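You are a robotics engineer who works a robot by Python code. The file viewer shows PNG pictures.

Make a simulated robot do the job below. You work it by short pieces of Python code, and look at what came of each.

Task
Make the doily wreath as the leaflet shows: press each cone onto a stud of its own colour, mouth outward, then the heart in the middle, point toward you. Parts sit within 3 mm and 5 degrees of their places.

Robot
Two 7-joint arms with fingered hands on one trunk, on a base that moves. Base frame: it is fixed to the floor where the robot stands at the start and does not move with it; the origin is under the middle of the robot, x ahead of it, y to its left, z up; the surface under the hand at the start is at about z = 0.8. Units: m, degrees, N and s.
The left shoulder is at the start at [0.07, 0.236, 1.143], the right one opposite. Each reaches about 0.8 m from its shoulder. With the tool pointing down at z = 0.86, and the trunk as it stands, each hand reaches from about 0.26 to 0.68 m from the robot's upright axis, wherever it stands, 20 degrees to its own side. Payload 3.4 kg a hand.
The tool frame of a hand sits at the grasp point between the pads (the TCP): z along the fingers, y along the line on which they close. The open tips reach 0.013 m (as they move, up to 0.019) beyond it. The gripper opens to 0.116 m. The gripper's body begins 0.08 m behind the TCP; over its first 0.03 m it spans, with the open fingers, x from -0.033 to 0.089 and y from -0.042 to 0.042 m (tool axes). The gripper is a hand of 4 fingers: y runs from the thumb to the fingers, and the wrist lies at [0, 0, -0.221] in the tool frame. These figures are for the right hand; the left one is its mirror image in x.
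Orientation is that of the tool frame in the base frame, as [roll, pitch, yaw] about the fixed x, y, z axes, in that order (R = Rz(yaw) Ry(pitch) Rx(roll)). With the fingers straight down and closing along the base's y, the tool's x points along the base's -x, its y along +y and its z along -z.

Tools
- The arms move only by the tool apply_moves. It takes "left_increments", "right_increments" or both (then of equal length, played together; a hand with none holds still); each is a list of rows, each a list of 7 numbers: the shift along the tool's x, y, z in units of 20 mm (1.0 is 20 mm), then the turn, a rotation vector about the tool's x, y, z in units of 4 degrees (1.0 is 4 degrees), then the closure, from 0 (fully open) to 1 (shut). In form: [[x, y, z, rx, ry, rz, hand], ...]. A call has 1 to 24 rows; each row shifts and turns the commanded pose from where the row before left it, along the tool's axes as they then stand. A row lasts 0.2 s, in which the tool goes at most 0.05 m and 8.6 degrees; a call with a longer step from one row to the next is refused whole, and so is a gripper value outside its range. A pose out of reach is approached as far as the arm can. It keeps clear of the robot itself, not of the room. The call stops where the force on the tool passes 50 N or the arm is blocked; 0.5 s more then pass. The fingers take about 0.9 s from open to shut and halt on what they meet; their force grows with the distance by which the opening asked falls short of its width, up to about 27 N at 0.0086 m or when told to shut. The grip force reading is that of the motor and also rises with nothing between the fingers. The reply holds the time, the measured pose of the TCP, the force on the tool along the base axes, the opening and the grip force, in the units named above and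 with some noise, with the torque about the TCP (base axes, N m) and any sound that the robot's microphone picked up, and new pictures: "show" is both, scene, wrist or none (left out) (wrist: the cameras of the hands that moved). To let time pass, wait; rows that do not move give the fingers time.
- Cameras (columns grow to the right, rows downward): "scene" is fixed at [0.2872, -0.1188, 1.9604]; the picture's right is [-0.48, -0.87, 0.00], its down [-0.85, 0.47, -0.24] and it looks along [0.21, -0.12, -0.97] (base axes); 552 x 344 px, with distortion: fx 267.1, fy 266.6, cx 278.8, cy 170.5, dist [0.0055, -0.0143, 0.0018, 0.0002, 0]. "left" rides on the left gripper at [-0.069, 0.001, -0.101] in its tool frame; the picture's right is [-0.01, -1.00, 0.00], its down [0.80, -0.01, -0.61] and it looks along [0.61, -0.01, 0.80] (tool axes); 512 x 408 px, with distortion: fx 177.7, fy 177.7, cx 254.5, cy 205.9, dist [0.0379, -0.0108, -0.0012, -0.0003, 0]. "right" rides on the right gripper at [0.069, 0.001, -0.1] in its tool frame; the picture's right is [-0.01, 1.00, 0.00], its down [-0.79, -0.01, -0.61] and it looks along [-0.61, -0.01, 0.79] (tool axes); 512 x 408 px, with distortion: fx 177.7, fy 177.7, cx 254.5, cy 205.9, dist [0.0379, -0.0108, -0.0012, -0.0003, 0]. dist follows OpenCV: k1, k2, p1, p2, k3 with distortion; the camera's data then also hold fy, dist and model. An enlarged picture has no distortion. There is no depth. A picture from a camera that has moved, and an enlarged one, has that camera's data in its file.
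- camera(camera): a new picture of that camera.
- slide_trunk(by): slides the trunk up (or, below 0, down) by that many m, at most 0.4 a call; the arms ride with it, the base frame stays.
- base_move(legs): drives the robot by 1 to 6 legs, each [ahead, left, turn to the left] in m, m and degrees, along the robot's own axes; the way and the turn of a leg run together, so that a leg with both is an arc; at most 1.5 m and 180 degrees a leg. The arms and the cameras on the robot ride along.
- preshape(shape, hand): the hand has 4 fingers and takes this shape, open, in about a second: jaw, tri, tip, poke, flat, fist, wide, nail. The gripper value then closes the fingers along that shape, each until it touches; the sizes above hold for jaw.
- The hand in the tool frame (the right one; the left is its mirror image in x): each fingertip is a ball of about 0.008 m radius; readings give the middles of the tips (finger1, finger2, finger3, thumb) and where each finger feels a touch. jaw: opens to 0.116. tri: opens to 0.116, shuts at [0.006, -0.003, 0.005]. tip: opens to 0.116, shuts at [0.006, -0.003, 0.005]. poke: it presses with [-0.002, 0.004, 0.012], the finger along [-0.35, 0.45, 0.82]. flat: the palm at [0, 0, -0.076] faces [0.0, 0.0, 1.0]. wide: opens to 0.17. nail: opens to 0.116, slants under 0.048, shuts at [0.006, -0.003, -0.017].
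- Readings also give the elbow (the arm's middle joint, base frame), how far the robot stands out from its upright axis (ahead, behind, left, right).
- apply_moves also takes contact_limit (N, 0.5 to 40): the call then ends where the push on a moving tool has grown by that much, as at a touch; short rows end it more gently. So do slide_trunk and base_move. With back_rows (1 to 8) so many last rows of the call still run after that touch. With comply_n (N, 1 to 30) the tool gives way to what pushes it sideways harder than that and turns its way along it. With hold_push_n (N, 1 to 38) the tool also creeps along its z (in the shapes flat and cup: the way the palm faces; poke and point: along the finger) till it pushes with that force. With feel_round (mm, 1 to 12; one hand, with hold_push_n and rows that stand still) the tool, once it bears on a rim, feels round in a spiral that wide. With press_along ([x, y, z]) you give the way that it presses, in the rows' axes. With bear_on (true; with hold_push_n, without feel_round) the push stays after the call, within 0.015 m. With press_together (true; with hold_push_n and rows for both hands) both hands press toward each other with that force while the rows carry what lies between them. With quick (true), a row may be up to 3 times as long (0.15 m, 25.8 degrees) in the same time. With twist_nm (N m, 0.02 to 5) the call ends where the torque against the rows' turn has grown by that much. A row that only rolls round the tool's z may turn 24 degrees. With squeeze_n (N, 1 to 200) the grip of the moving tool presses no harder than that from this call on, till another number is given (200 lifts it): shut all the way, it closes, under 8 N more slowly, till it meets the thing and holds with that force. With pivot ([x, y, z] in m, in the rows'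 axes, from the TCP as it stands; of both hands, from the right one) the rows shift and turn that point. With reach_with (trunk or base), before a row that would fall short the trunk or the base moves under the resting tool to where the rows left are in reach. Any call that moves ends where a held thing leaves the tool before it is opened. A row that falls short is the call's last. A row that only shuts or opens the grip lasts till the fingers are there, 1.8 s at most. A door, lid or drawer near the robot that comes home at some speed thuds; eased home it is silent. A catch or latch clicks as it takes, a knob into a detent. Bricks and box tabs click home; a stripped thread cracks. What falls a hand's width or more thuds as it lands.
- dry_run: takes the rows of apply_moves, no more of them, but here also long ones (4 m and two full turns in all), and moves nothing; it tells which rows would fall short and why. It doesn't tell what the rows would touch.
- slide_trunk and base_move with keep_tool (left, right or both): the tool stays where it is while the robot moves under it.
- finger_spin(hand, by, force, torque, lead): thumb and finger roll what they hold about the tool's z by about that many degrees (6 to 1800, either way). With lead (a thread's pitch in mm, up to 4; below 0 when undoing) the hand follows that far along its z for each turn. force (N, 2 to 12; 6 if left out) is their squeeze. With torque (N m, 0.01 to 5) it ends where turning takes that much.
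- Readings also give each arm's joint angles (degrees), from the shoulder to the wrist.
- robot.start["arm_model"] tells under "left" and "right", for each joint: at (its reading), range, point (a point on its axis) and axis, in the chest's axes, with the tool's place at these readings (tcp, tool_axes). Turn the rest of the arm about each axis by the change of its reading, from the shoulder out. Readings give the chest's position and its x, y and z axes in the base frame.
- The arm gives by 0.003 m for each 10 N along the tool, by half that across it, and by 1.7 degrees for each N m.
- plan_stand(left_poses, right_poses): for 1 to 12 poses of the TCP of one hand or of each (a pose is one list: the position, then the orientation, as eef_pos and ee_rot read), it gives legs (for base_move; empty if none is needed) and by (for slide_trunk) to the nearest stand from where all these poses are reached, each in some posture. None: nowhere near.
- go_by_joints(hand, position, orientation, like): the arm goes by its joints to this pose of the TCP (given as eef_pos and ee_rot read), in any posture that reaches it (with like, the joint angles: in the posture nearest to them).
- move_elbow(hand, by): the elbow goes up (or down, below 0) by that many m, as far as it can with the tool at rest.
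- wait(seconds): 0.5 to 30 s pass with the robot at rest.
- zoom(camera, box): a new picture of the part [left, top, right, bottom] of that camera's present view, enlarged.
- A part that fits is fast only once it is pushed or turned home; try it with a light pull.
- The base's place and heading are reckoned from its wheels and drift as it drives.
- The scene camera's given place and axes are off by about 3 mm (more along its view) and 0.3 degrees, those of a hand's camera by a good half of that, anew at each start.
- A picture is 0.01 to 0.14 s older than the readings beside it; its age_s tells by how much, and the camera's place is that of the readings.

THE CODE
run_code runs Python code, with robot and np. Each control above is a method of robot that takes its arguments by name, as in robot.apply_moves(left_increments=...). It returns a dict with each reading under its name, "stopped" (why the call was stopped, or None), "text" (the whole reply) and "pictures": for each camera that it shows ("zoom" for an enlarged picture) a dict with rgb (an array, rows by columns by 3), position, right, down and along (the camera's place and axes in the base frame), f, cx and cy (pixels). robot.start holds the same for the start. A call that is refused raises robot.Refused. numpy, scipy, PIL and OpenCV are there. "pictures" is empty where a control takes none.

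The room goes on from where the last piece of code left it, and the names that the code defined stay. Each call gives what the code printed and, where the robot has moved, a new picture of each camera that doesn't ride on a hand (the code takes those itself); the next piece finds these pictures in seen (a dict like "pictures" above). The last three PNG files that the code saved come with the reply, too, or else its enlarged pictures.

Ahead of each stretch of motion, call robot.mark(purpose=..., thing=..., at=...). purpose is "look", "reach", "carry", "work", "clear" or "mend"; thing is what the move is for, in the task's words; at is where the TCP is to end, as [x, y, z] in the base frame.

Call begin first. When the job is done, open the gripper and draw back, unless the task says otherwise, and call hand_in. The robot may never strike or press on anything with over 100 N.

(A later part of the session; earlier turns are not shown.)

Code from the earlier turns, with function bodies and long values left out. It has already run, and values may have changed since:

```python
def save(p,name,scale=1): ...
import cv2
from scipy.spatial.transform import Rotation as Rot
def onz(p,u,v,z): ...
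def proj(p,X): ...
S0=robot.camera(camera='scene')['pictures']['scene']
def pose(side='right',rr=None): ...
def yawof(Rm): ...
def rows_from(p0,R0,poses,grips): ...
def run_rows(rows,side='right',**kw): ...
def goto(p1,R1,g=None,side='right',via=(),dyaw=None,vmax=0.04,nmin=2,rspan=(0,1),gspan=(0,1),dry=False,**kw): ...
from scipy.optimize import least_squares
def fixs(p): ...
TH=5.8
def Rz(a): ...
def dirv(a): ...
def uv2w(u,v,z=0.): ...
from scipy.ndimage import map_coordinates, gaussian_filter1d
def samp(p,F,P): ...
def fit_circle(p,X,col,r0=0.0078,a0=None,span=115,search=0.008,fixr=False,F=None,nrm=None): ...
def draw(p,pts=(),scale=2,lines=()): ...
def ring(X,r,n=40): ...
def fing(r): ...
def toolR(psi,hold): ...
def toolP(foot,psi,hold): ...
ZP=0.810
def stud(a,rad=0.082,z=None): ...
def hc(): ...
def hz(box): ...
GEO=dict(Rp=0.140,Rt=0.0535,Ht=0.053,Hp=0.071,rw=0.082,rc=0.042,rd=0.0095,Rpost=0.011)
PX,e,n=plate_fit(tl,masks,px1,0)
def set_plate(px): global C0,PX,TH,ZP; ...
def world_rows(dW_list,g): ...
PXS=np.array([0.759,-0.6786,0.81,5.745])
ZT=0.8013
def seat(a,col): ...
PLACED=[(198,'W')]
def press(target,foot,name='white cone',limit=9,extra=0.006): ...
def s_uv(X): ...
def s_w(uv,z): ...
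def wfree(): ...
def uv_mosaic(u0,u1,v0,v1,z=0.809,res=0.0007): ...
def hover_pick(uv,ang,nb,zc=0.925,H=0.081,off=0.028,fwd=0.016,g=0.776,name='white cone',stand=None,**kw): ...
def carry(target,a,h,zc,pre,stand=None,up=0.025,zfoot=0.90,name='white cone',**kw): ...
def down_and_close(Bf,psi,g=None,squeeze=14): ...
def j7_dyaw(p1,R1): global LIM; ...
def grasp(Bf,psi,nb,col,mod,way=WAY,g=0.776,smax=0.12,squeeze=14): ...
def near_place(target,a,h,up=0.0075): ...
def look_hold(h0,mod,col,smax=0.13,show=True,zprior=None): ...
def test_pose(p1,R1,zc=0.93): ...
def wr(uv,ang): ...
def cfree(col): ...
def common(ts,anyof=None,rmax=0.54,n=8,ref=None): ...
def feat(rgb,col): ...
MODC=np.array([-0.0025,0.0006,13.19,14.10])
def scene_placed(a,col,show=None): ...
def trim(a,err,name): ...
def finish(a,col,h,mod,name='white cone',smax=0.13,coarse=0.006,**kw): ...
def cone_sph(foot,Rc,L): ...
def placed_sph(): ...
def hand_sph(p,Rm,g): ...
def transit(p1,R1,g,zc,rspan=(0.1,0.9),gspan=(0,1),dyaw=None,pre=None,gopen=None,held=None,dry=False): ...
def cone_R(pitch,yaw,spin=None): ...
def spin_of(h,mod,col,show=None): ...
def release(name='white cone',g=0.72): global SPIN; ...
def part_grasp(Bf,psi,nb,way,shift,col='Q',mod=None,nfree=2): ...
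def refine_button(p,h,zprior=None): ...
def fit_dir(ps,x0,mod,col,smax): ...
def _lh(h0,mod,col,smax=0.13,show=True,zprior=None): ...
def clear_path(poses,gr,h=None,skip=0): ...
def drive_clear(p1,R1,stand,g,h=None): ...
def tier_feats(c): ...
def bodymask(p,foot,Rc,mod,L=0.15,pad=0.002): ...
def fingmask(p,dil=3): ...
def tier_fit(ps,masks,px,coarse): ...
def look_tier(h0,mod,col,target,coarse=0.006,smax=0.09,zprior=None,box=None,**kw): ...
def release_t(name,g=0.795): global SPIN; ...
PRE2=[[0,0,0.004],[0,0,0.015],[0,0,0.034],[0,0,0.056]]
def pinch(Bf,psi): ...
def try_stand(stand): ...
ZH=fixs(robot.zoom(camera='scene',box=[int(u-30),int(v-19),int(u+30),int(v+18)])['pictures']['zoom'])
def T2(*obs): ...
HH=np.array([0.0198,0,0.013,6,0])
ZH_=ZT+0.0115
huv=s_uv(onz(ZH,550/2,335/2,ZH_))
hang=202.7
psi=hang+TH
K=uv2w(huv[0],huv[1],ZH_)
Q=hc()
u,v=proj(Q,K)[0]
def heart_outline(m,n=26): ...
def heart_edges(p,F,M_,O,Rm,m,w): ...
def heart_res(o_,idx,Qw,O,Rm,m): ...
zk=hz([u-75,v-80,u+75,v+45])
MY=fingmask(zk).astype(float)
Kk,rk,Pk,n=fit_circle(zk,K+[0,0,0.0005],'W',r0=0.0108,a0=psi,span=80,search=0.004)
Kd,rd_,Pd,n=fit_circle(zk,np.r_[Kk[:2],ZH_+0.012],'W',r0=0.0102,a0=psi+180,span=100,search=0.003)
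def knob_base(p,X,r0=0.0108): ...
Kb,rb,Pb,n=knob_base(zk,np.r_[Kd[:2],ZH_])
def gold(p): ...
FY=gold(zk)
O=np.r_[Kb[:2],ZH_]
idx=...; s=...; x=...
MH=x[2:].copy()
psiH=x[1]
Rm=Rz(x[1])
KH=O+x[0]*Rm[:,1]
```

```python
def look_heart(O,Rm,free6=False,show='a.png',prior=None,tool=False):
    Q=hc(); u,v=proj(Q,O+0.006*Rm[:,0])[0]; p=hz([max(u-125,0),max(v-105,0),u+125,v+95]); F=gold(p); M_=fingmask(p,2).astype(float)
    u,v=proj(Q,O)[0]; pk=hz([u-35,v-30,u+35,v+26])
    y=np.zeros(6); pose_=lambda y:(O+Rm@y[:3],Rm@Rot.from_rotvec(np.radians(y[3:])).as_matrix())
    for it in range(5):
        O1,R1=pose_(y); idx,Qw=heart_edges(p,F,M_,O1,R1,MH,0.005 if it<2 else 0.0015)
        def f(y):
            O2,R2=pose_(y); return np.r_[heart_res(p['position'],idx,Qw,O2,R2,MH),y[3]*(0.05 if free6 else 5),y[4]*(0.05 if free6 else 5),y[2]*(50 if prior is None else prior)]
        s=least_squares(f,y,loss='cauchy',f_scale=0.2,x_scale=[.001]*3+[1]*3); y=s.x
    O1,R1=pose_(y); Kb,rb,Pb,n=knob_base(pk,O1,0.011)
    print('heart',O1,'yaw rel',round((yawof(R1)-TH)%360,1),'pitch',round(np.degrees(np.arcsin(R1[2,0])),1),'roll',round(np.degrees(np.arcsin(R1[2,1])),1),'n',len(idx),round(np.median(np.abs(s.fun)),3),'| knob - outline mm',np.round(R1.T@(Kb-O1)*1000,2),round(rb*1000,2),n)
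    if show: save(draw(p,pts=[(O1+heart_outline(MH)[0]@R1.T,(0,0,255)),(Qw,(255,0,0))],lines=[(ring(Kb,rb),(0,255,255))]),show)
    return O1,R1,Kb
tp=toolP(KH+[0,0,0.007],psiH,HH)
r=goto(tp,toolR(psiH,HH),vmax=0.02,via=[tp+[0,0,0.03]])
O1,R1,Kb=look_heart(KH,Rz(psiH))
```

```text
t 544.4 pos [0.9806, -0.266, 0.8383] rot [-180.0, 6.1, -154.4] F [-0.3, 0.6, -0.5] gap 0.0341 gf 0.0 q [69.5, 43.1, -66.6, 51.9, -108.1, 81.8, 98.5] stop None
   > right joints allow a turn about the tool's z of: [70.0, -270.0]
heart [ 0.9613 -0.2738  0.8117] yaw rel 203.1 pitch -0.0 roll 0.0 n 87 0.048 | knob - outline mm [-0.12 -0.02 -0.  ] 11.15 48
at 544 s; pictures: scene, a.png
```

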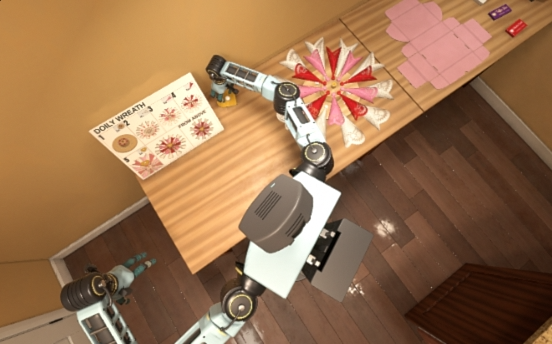

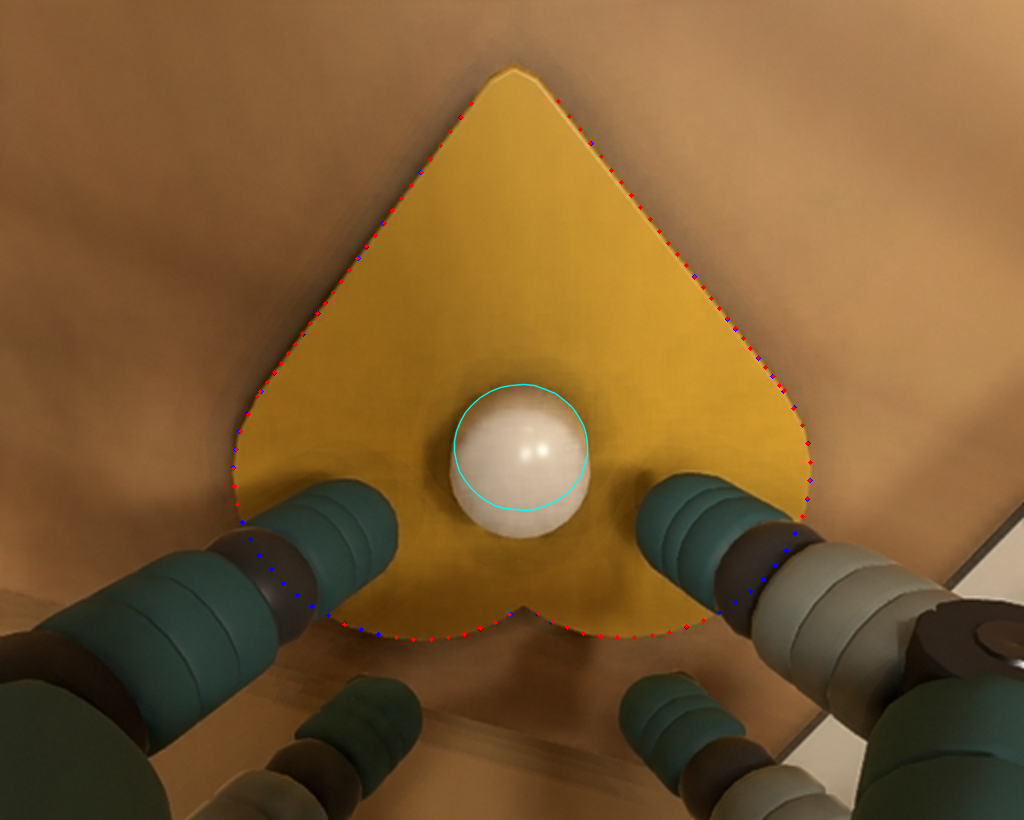

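```python
p0,R0=pose(); psiH=yawof(R1); Rt=toolR(psiH,HH); tp=toolP(O1,psiH,HH)
ps=[(tp+[0,0,z],Rt) for z in (0.006,0.003,0.001,-0.0005,-0.002,-0.0035,-0.005,-0.0065)]
r=run_rows(rows_from(p0,R0,ps,[0.69]*len(ps)),contact_limit=2.5); fing(r); print('touch z',r['right_eef_pos'][2],'planned',tp[2])
O1,R1,Kb=look_heart(O1,R1)
p0,R0=pose(); print('heart in tool',R0.T@(O1-p0))
```

```text
t 546.2 pos [0.9794, -0.2663, 0.8265] rot [-180.0, 6.1, -154.4] F [-0.1, -0.7, 0.3] gap 0.0345 gf 0.0 q [68.3, 42.9, -66.8, 51.9, -108.2, 80.4, 98.7] stop stopped in row 7 (right hand): the force on the tool changed by as much as was asked; the commanded pose now lies on the row's line, as far along as the tool got
   > right joints allow a turn about the tool's z of: [70.0, -270.0]
   > stopped in row 7 (right hand): the force on the tool changed by as much as was asked; the commanded pose now lies on the row's line, as far along as the tool got
   tips [[0.0189, 0.0264, 0.0051], [-0.0188, 0.0245, 0.0053], [-0.0182, -0.0264, 0.0046], [0.0178, -0.0253, 0.005]] touch None
touch z 0.8265 planned 0.8266554754423094
heart [ 0.9621 -0.2746  0.8121] yaw rel 203.2 pitch -0.0 roll 0.0 n 77 0.044 | knob - outline mm [-0.35  0.08 -0.  ] 11.14 48
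heart in tool [0.0206 0.     0.0123]
at 546 s; pictures: scene, a.png
```

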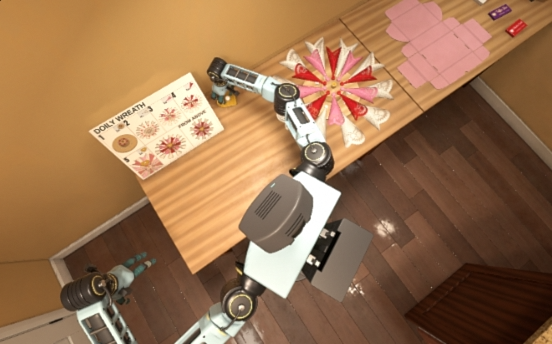

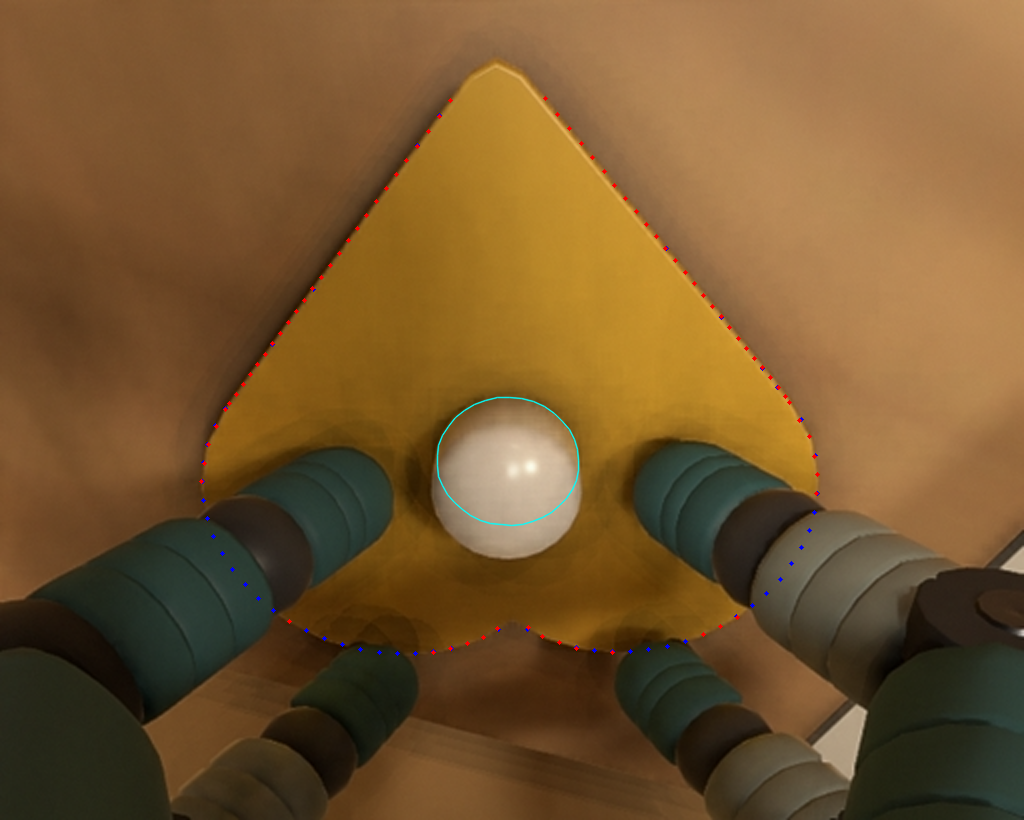

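```python
r=run_rows(world_rows([[0,0,0.0005]],0.72)+[[0,0,0,0,0,0,1.0]]*4,squeeze_n=15); fing(r)
O1,R1,Kb=look_heart(O1,R1,free6=True)
p0,R0=pose(); print('heart in tool',R0.T@(O1-p0))
```

```text
t 548.5 pos [0.9793, -0.2664, 0.8265] rot [-180.0, 6.1, -154.4] F [0.2, 0.5, 0.1] gap 0.0118 gf 14.9 q [68.3, 42.9, -66.8, 51.9, -108.2, 80.4, 98.7] stop None
   > right_touch: [[0.0194, 0.0104, 0.0044], -, -, [0.0191, -0.0101, 0.0043]]
   > right joints allow a turn about the tool's z of: [70.0, -270.0]
   tips [[0.0187, 0.0162, 0.0042], [-0.0196, 0.0057, 0.004], [-0.0189, -0.0047, 0.0039], [0.0173, -0.0148, 0.0037]] touch [[0.0194, 0.0104, 0.0044], None, None, [0.0191, -0.0101, 0.0043]]
heart [ 0.9609 -0.2742  0.812 ] yaw rel 202.2 pitch -0.1 roll 0.6 n 75 0.041 | knob - outline mm [-0.68 -0.11 -0.  ] 11.25 48
heart in tool [0.0214 0.0009 0.0122]
at 548 s; pictures: scene, a.png
```

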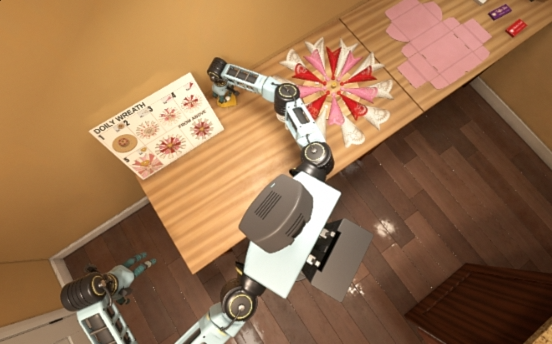

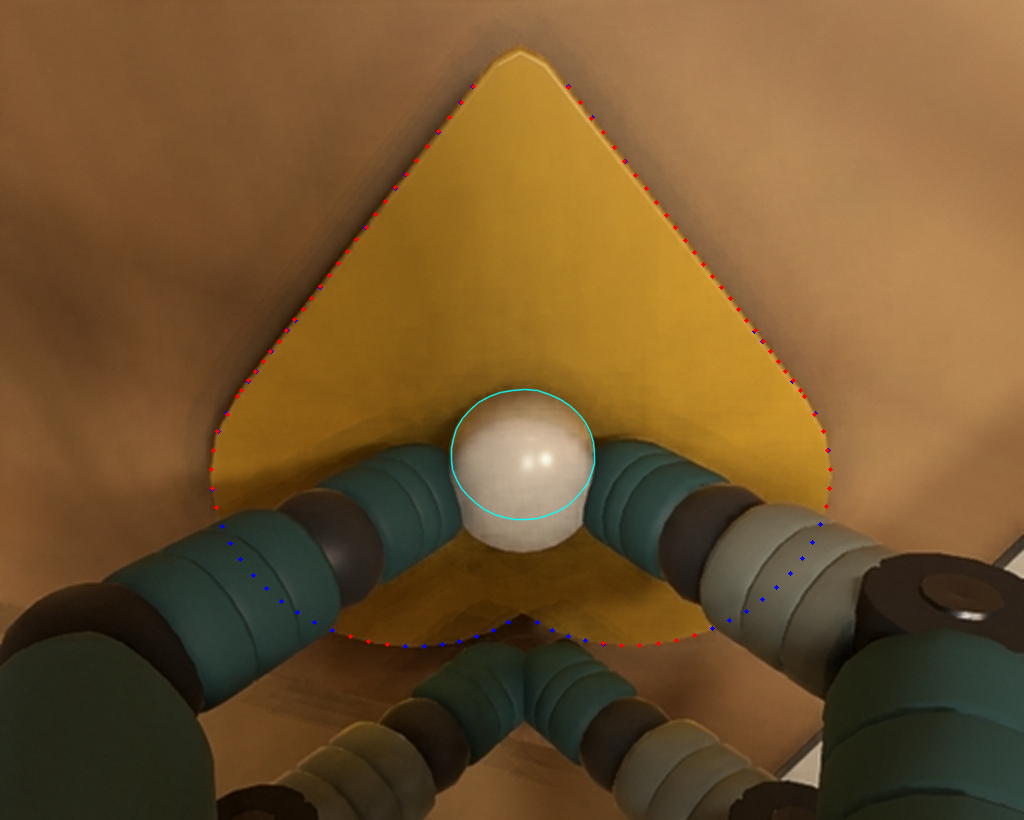

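```python
def heart_hold(O1,R1):
    p0,R0=pose(); return R0.T@(O1-p0),R0.T@R1
HT,HR=heart_hold(O1,R1); HT[0]-=0.0004; HD=0.0107
def heart_pose(O,yaw): Rt=Rz(yaw)@HR.T; return O-Rt@HT,Rt
hseat=lambda:stud(0,0,ZP+GEO['Hp']+HD)
HR=Rot.from_matrix(HR).as_matrix(); HR=HR@Rot.from_rotvec([np.radians(-0.5),0,0]).as_matrix()
robot.mark(purpose='carry',thing='heart',at=[float(v) for v in heart_pose(hseat(),180+TH)[0]])
r=transit(*heart_pose(hseat()+0.018*dirv(TH)+[0,0,0.03],180+TH),1.0,0.975,pre=[[0,0,0.003],[0,0,0.014],[0,0,0.036]],rspan=(0.2,0.85)); fing(r)
def look_heart_tier(coarse=0.008):
    global HT,HR
    p0,R0=pose(); O1,R1,Kb=look_heart(p0+R0@HT,R0@HR,free6=True,show='b.png'); O1=O1+0.5*R1[:,0]*((Kb-O1)@R1[:,0]); HT,HR=heart_hold(O1,R1)
    Q=hc(); u,v=proj(Q,stud(0,0,ZP+GEO['Ht']+0.005)+0.015*dirv(TH+180))[0]; p=hz([u-82,max(v-66,0),u+82,max(v-66,0)+131]); m=fingmask(p).astype(np.uint8)
    P,N_=heart_outline(MH); P=np.vstack([P+0.0012*N_,[[0.0515,0,0]]]); q={k:v_ for k,v_ in p.items() if k!='dist'}
    cv2.fillConvexPoly(m,cv2.convexHull(np.clip(proj(q,O1+np.vstack([P,P-[0,0,0.004]])@R1.T),-3000,3000).astype(np.int32)),1); m=m>0
    for (aa,cc) in PLACED:
        if cc!='W' and np.cos(np.radians(aa-180))>-0.2: m|=bodymask(p,seat(aa,cc),Rz(aa+TH),MODC,pad=0.001)
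    px,e2,n,ob=tier_fit([p],[m],PX,coarse); print('plate',px,round(e2,3),n,'moved',np.round((px-PX)[:3]*1000,1)); set_plate(px)
    foot=O1-HD*R1[:,2]; d=Rz(-TH-180)@(foot-stud(0,0,ZP+GEO['Hp']))*1000; print('in tool',HT,'foot - stud (along, left, up) mm',np.round(d,2),'yaw rel',round((yawof(R1)-TH)%360,1))
    ls=[px[:3]+P_@Rz(px[3]).T for cen,rad,k,P_,E in tier_feats(Rz(-px[3])@(p['position']-px[:3]))]
    save(draw(p,pts=[(l[::2],(0,120,255)) for l in ls]+[(o[3],(0,255,0)) for o in ob]),'a.png'); return O1,R1,foot
O1,R1,foot=look_heart_tier(0.012)
```

```text
turn -22 [ 57. 122. -77.  85. -70.  71.  77.] 0.0
clear [45 43 41 42 46 73 99 99 88 79 77 60 50 53 63 54 36]
17 rows; every row is in reach
t 553.1 pos [0.7724, -0.7096, 0.9376] rot [-180.0, 5.7, -176.5] F [-0.4, -0.2, 0.0] gap 0.0117 gf 14.8 q [71.8, 120.3, -80.6, 85.1, -79.4, 78.8, 79.2] stop None
   > right_touch: [[0.0185, 0.01, 0.0034], -, -, [0.0192, -0.0101, 0.0041]]
   > right joints allow a turn about the tool's z of: [90.0, -250.0]
   tips [[0.0189, 0.0154, 0.004], [-0.0196, 0.0057, 0.004], [-0.0189, -0.0047, 0.0039], [0.0173, -0.0148, 0.0037]] touch [[0.0185, 0.01, 0.0034], None, None, [0.0192, -0.0101, 0.0041]]
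heart [ 0.752 -0.71   0.923] yaw rel 180.5 pitch 1.3 roll 0.7 n 79 0.049 | knob - outline mm [-0.82 -0.04  0.02] 11.28 48
plate [ 0.7328 -0.7118  0.8091  2.5982] 0.053 151 moved [ 1.2  0.2 -0.6]
in tool [0.0214 0.0008 0.0126] foot - stud (along, left, up) mm [-19.43  -0.77  30.15] yaw rel 180.4
at 553 s; pictures: scene, b.png, a.png
```

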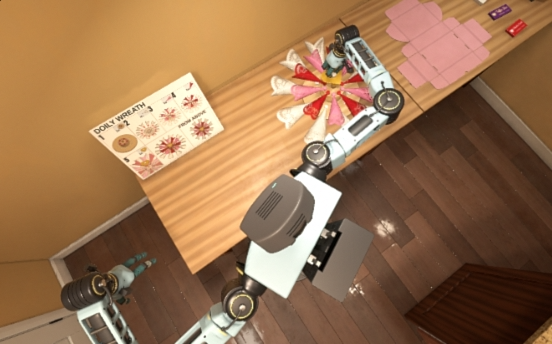

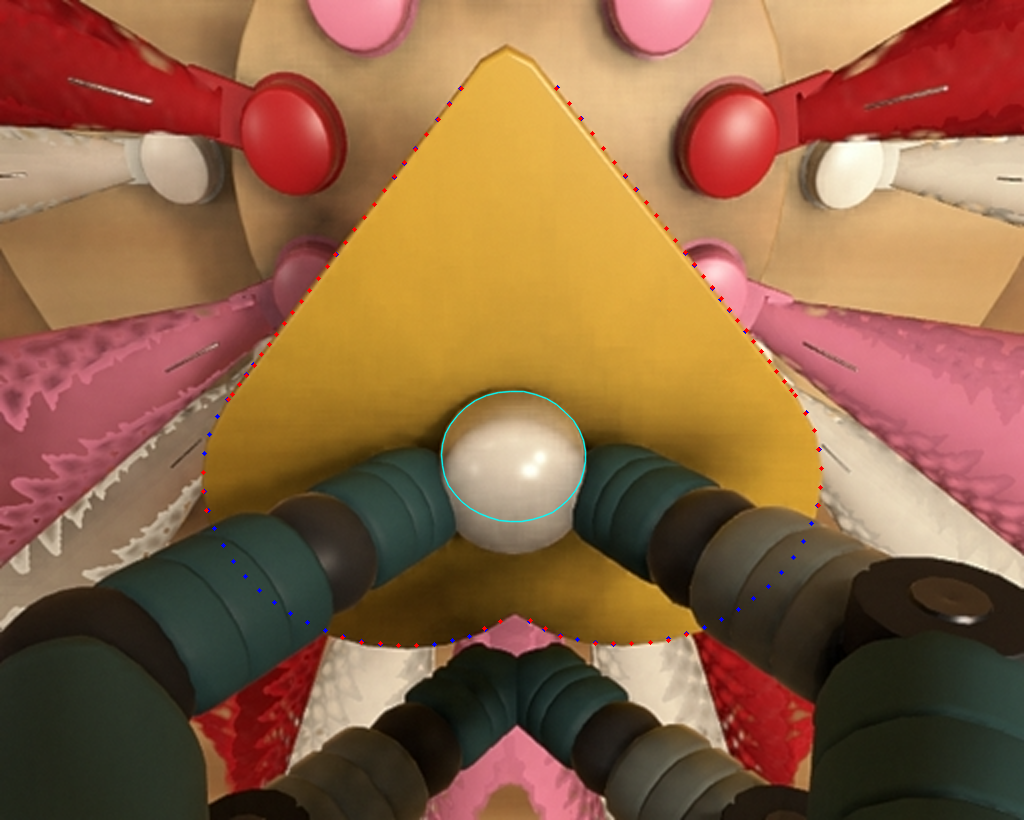

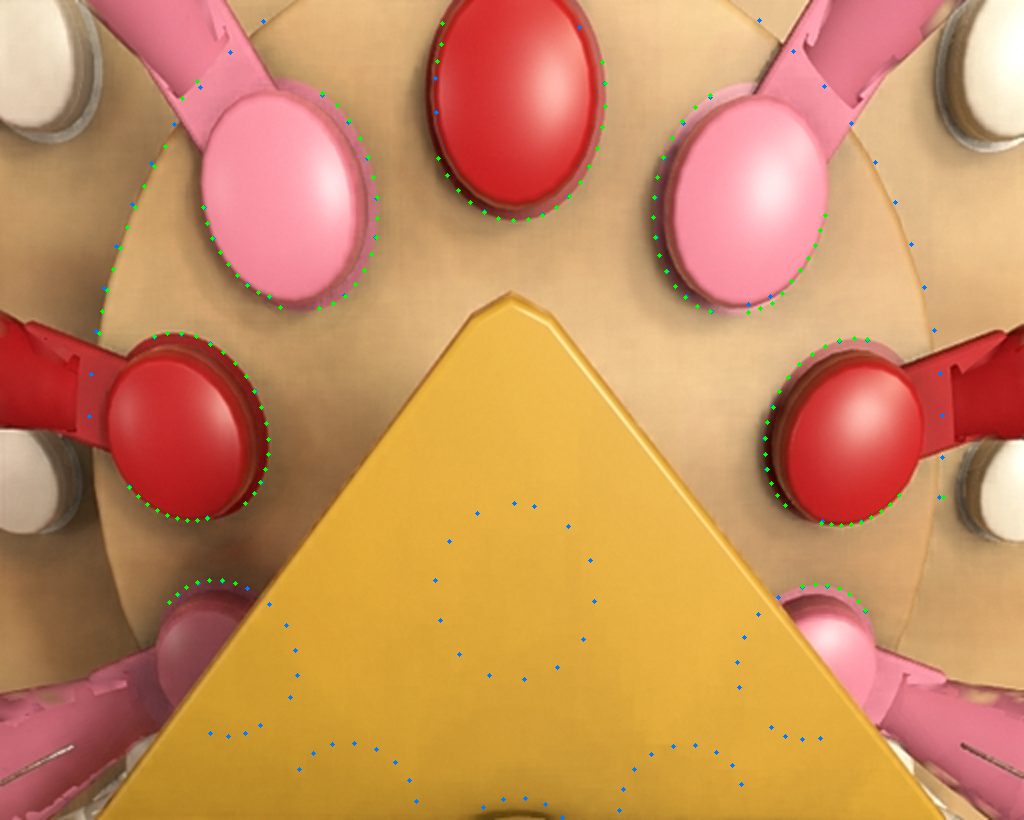

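```python
HRm=HR.copy(); HR=HR@Rot.from_rotvec(np.radians([-0.3,0.5,0])).as_matrix()
tp,Rt=heart_pose(hseat()+[0,0,0.008],180+TH)
r=goto(tp,Rt,vmax=0.012,via=[tp+[0,0,0.016]]); HR=HRm
O1,R1,foot=look_heart_tier(0.004)
```

```text
t 554.4 pos [0.7502, -0.7108, 0.9161] rot [179.5, 6.7, -177.1] F [0.9, 0.4, -0.5] gap 0.0117 gf 15.1 q [72.8, 124.7, -86.1, 89.4, -78.2, 73.4, 78.6] stop None
   > right_touch: [[0.0187, 0.0108, 0.0037], -, -, [0.0191, -0.0102, 0.0031]]
   > right joints allow a turn about the tool's z of: [90.0, -250.0]
heart [ 0.73   -0.7109  0.9011] yaw rel 180.0 pitch 0.1 roll 0.3 n 78 0.049 | knob - outline mm [-0.77 -0.    0.  ] 11.24 48
plate [ 0.7326 -0.7102  0.8098  2.7309] 0.057 52 moved [-0.1  1.6  0.6]
in tool [0.0214 0.0008 0.0126] foot - stud (along, left, up) mm [2.31 0.62 7.6 ] yaw rel 179.9
at 554 s; pictures: scene, b.png, a.png
```

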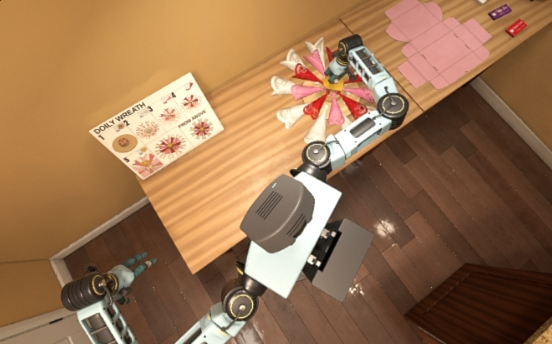

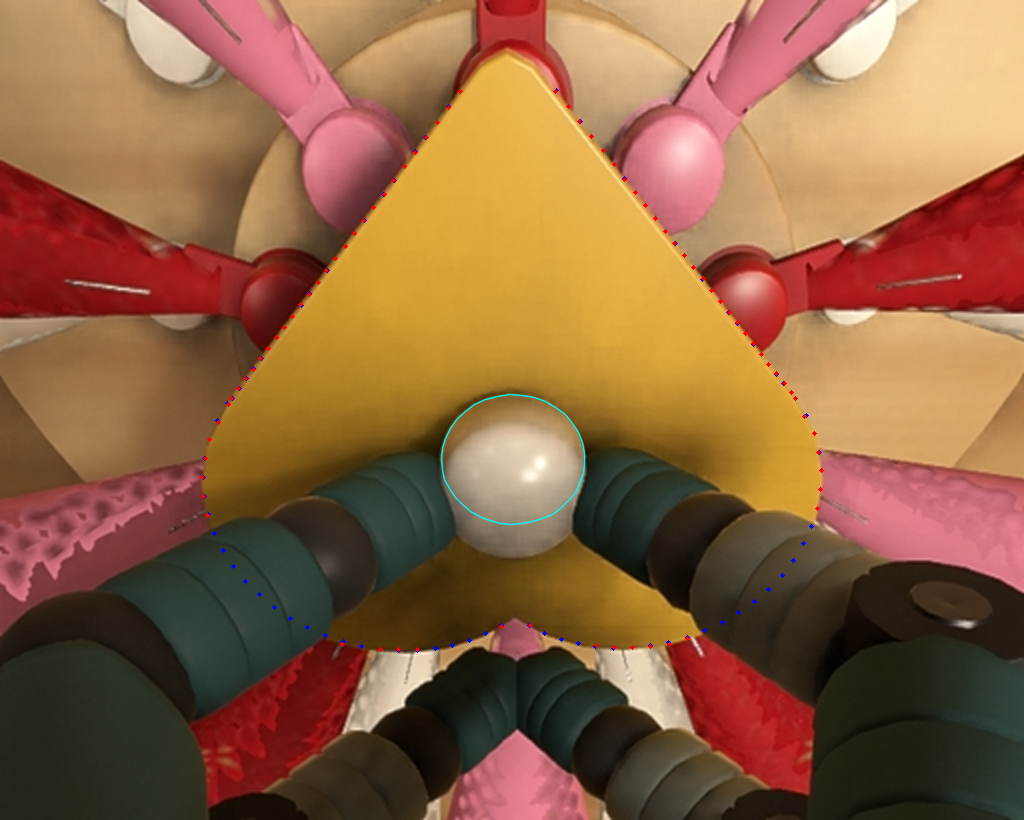

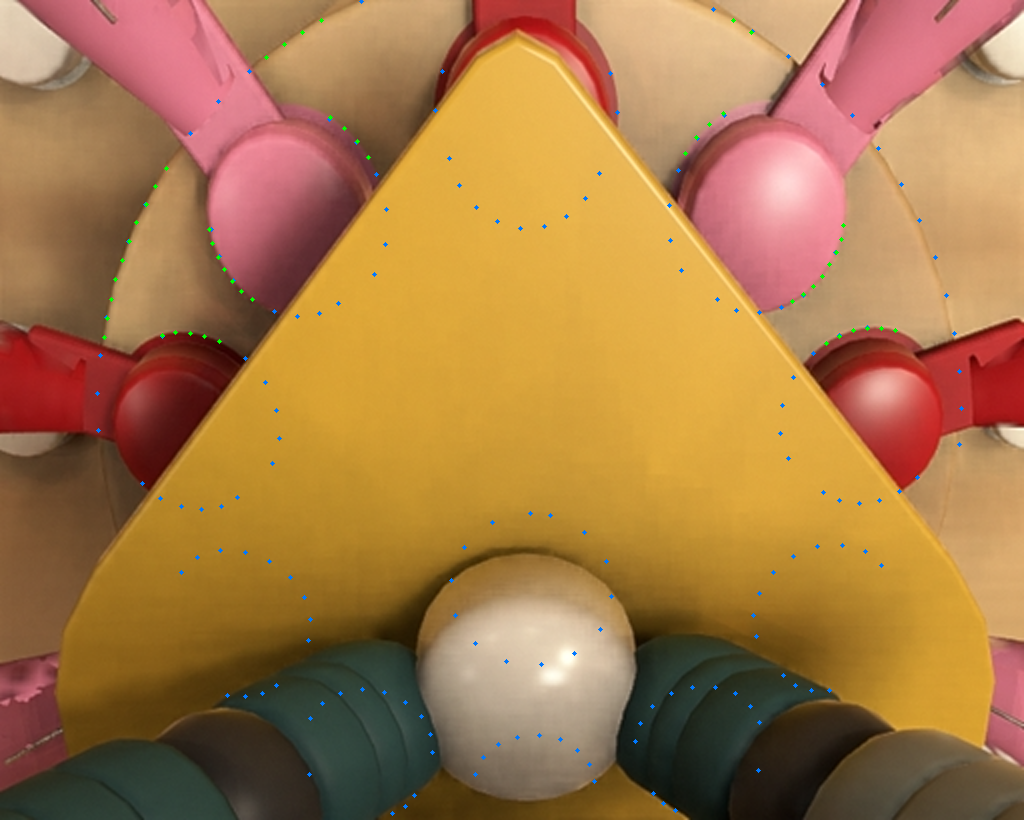

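```python
tg=stud(0,0,ZP+GEO['Hp']); d=tg-foot
r=run_rows(world_rows([[d[0]*0.45,d[1]*0.45,-0.0007]]*2,1.0))
O1,R1,foot=look_heart_tier(0.003); tg=stud(0,0,ZP+GEO['Hp']); d=tg-foot
if np.hypot(*d[:2])<0.002:
    r,ok=press(tg,foot,'heart'); print('SNAP',ok)
    O1,R1,foot=look_heart_tier(0.003)
```

```text
t 555.0 pos [0.7512, -0.7109, 0.9155] rot [179.5, 6.6, -177.2] F [0.1, 0.6, 0.3] gap 0.0117 gf 15.3 q [72.7, 124.5, -86.2, 89.3, -78.2, 73.3, 78.8] stop None
   > right_touch: [[0.0193, 0.0101, 0.0039], -, -, [0.0187, -0.01, 0.0043]]
   > right joints allow a turn about the tool's z of: [90.0, -250.0]
heart [ 0.7309 -0.711   0.9005] yaw rel 179.7 pitch 0.2 roll 0.3 n 78 0.05 | knob - outline mm [-0.77 -0.02  0.  ] 11.23 48
plate [ 0.7324 -0.7109  0.81    2.6876] 0.055 61 moved [-0.2 -0.7  0.2]
in tool [0.0215 0.0008 0.0126] foot - stud (along, left, up) mm [1.1  0.03 6.83] yaw rel 179.8
t 557.8 pos [0.7534, -0.7117, 0.9081] rot [179.4, 6.5, -177.1] F [2.3, -0.3, 2.4] gap 0.0117 gf 15.3 q [72.3, 123.8, -87.1, 88.7, -78.0, 72.1, 78.7] stop stopped in row 11 (right hand): the force on the tool changed by as much as was asked; the commanded pose now lies on the row's line, as far along as the tool got
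   > right_touch: [[0.0194, 0.0104, 0.0034], -, -, [0.0188, -0.01, 0.0047]]
   > right joints allow a turn about the tool's z of: [90.0, -250.0]
   > heard: snap
   > stopped in row 11 (right hand): the force on the tool changed by as much as was asked; the commanded pose now lies on the row's line, as far along as the tool got
   tips [[0.0189, 0.0154, 0.004], [-0.0196, 0.0057, 0.004], [-0.0189, -0.0047, 0.0039], [0.0173, -0.0148, 0.0037]] touch [[0.0194, 0.0104, 0.0034], None, None, [0.0188, -0.01, 0.0047]]
SNAP True
heart [ 0.7333 -0.7118  0.8934] yaw rel 180.0 pitch 0.1 roll 0.0 n 77 0.049 | knob - outline mm [-0.75  0.05  0.  ] 11.22 48
plate [ 0.7326 -0.7116  0.8098  2.8145] 0.084 68 moved [ 0.3 -0.7 -0.2]
in tool [0.0212 0.0008 0.0124] foot - stud (along, left, up) mm [-1.03  0.2  -0.05] yaw rel 179.9
at 558 s; pictures: scene, b.png, a.png
```

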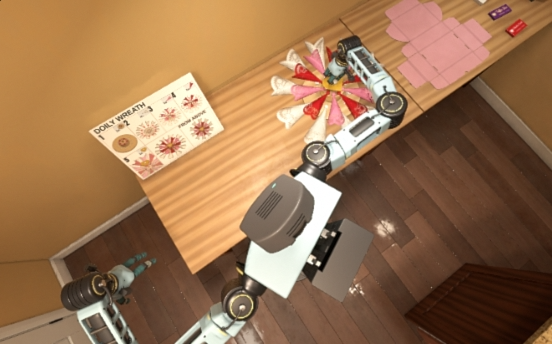

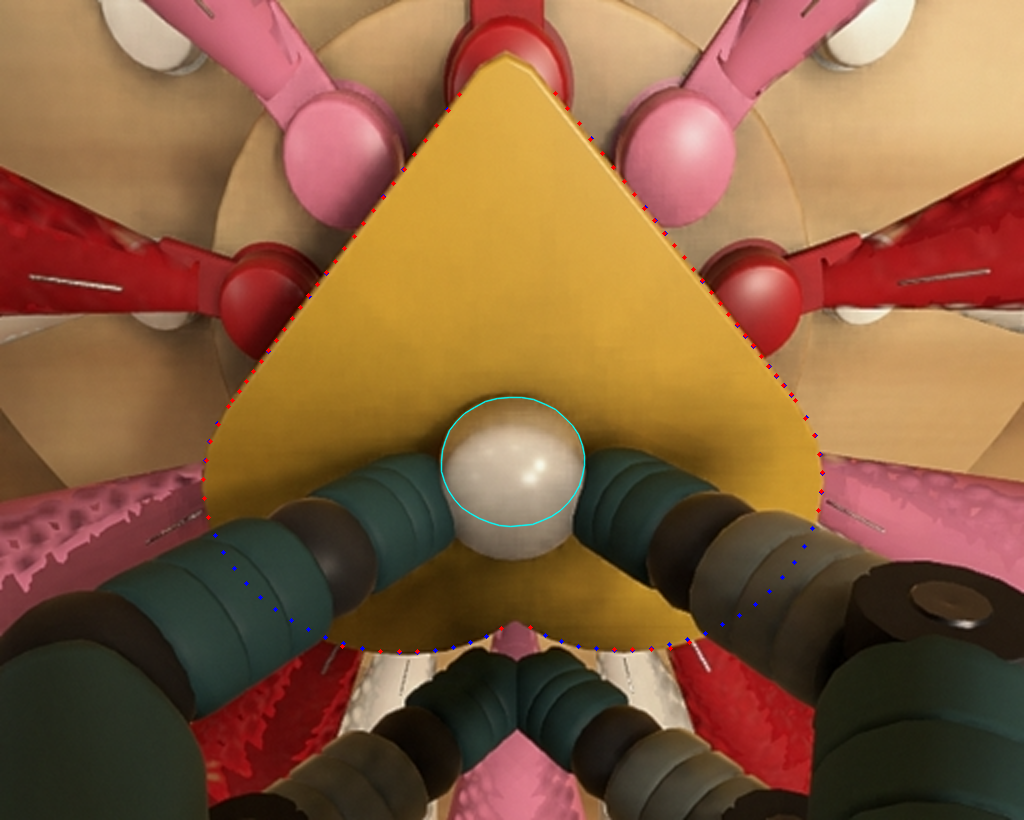

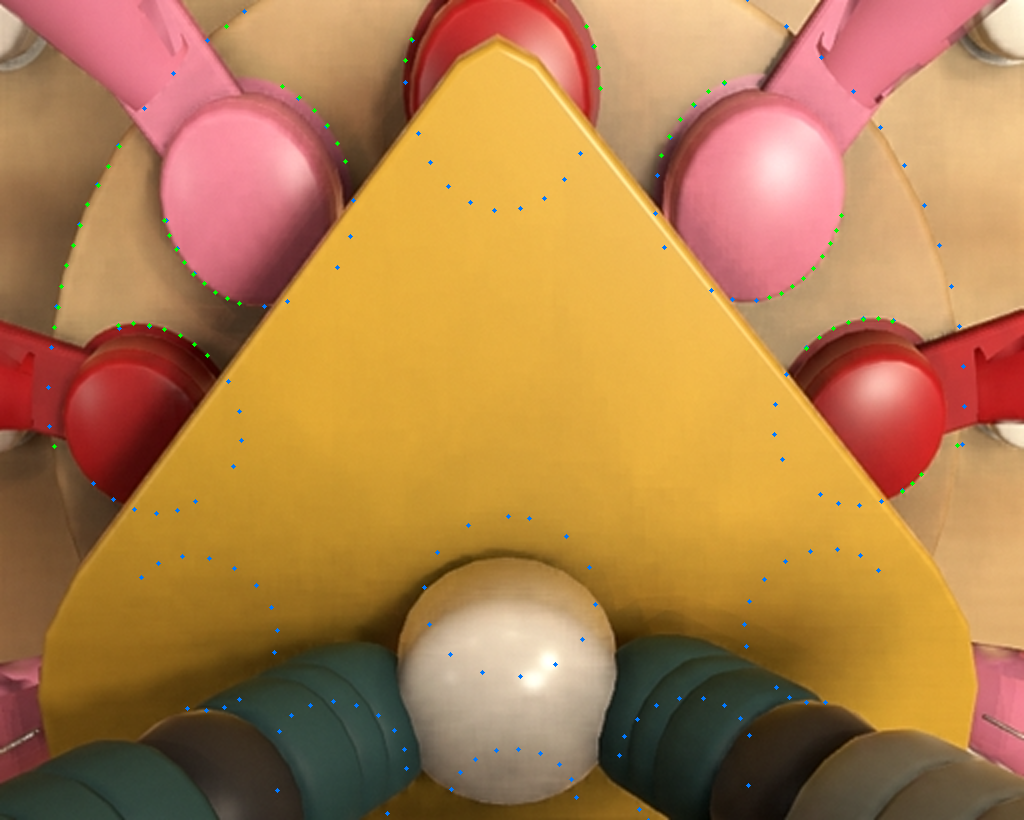

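```python
p1=uv2w(-0.04,0.64,1.02); R1_=toolR(235+TH,np.array([0,0,0,0,0.]))
robot.mark(purpose='clear',thing='heart',at=[float(v) for v in p1])
r=run_rows(world_rows([[0,0,0.0008],[0,0,0.0012]],0.69)); fing(r)
t=np.array(r['right_fingertips']); assert t[0,1]-t[3,1]>0.044 and r['right_grip_force']<1.5
r=transit(p1,R1_,0.0,1.03,pre=[[0,0,0.005],[0,0,0.02],[0,0,0.045]],gspan=(0.15,0.7),rspan=(0.2,0.95))
save(uv_mosaic(-0.33,0.34,-0.33,0.33,z=0.86,res=0.0006),'m.png')
for a_,c_ in sorted(PLACED,key=lambda t:(t[1],t[0])): print(c_,a_,[float(v) for v in scene_placed(a_,c_)])
```

```text
t 559.5 pos [0.7525, -0.7107, 0.9088] rot [179.4, 6.6, -177.1] F [0.2, 0.4, 0.0] gap 0.0366 gf 0.1 q [72.2, 124.1, -86.9, 89.2, -78.0, 72.1, 78.8] stop None
   > right joints allow a turn about the tool's z of: [90.0, -250.0]
   tips [[0.0181, 0.0271, 0.004], [-0.0197, 0.0255, 0.0039], [-0.0188, -0.026, 0.0044], [0.019, -0.0261, 0.0053]] touch None
turn 55 [ 91.  32. -74. 107. -84. 105. 136.] 0.0
clear [18 30 53 70 99 99 95 98 99 99 99 99 99 99 99 99 99 99 99 99]
20 rows; every row is in reach
t 564.7 pos [0.6624, -0.0734, 1.0157] rot [-180.0, -0.1, -122.3] F [0.2, 0.4, 0.4] gap 0.1151 gf 0.1 q [94.9, 32.5, -78.3, 107.1, -81.8, 102.5, 136.0] stop None
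   > right joints allow a turn about the tool's z of: [40.0, -300.0]
P 0 [-0.2, -0.4, 0.29]
P 72 [-0.8, 0.1, 0.4]
P 144 [-0.4, -0.1, 0.39]
P 216 [0.6, -2.5, 0.3]
P 288 [0.0, 1.3, 0.29]
R 36 [-0.8, 0.2, 0.15]
R 108 [-0.4, 0.1, 0.1]
R 180 [-0.1, -0.7, 0.09]
R 252 [-0.2, -1.4, 0.1]
R 324 [-0.7, -0.1, 0.28]
W 18 [-0.8, -0.9, 0.67]
W 54 [0.9, -1.2, 0.87]
W 90 [-2.2, 2.3, 0.88]
W 126 [0.6, -1.1, 0.4]
W 162 [-1.3, 0.9, 0.62]
W 198 [-1.2, 0.3, 0.55]
W 234 [-0.8, -1.1, 0.52]
W 270 [-1.6, -0.3, 0.38]
W 306 [0.1, -1.4, 0.91]
W 342 [-0.4, 0.2, 0.44]
at 565 s; pictures: scene, m.png
```

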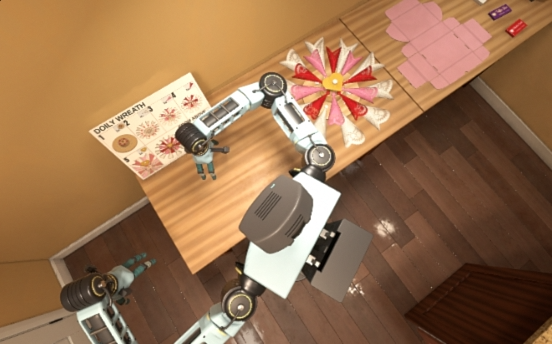

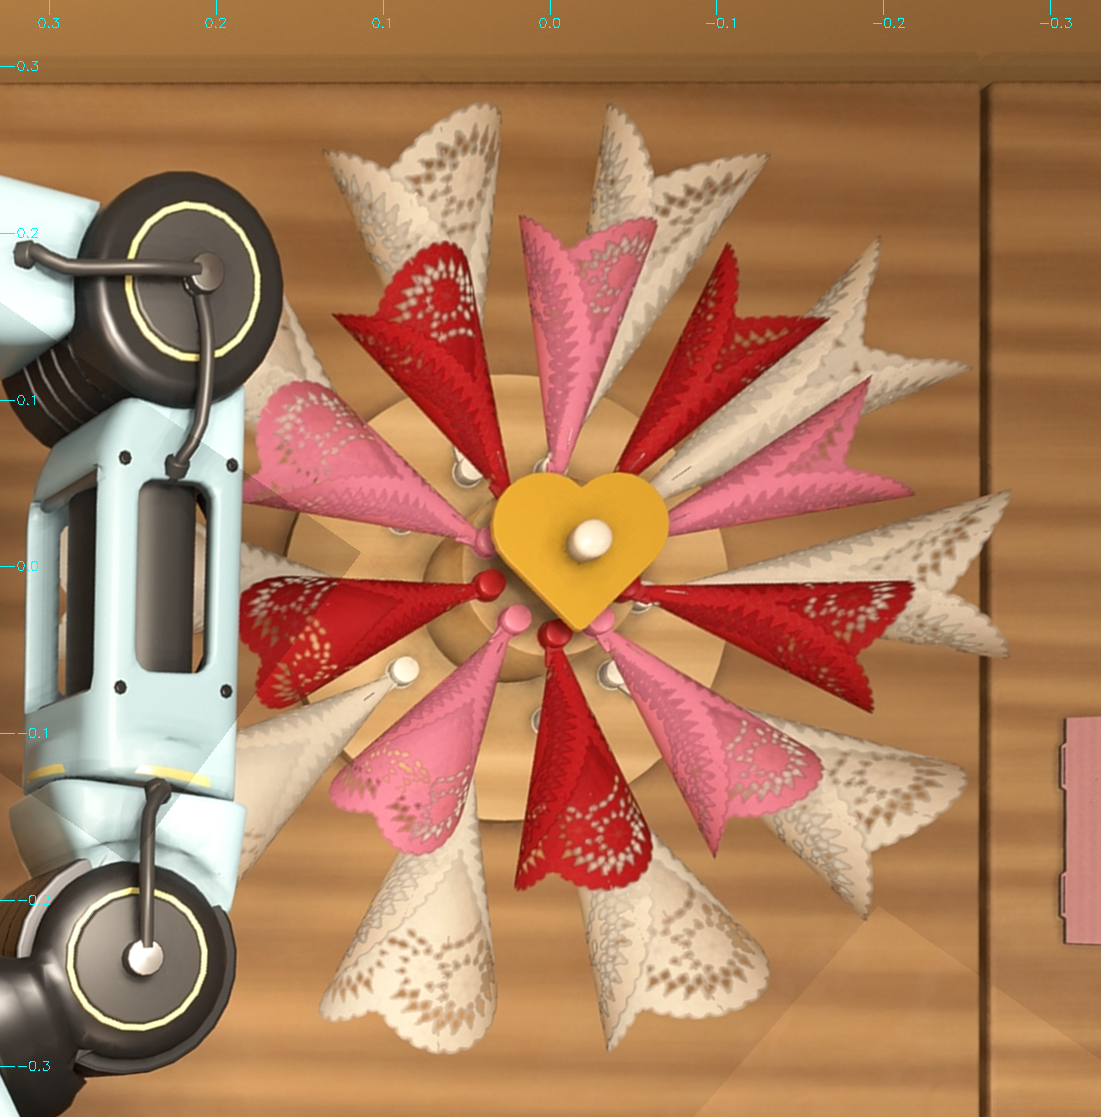

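```python
S=fixs(S0); O=s_w((0,0),0.8097+0.073+HD); u,v=proj(S,O)[0]
z=fixs(robot.zoom(camera='scene',box=[int(u-30),int(v-19),int(u+30),int(v+18)])['pictures']['zoom']); F=gold(z); M_=np.zeros(F.shape); x=np.array([0,0,180+PXS[3]])
for it in range(4):
    idx,Qw=heart_edges(z,F,M_,O+[x[0],x[1],0],Rz(x[2]),MH,0.004 if it<2 else 0.002)
    s=least_squares(lambda y:heart_res(z['position'],idx,Qw,O+[y[0],y[1],0],Rz(y[2]),MH),x,loss='cauchy',f_scale=0.3,x_scale=[.001,.001,1]); x=s.x
print('heart offset mm',x[:2]*1000,'point direction',x[2]-PXS[3],len(idx))
now=robot.camera(camera='scene')['pictures']['scene']['rgb']; st=robot.start['pictures']['scene']['rgb']
save(np.hstack([st,now]),'a.png',1.4)
Q=hc(); u,v=proj(Q,stud(0,0,0.85))[0]; print(u,v); save(Q,'b.png',2)
```

```text
heart offset mm [ 1.2466 -0.1561] point direction 179.89241049754975 104
-397920.6237899769 -491446.70632326335
at 565 s; pictures: a.png, b.png
```

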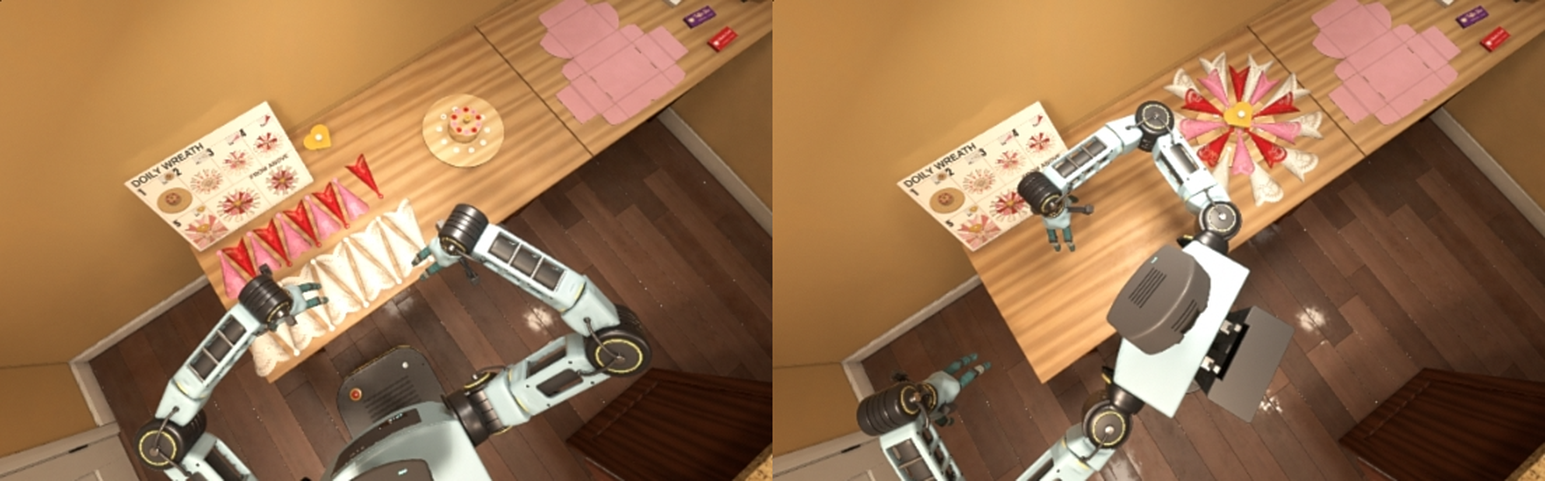

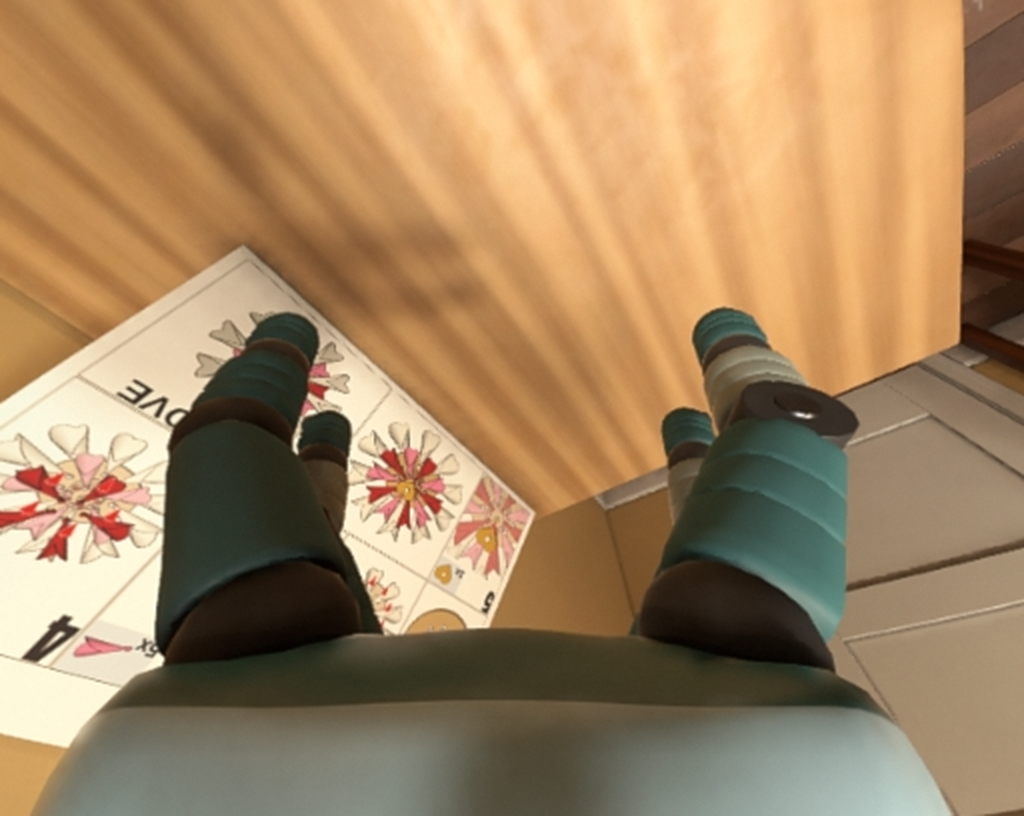

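Request:
hand_in()

```text
Handed in.
```

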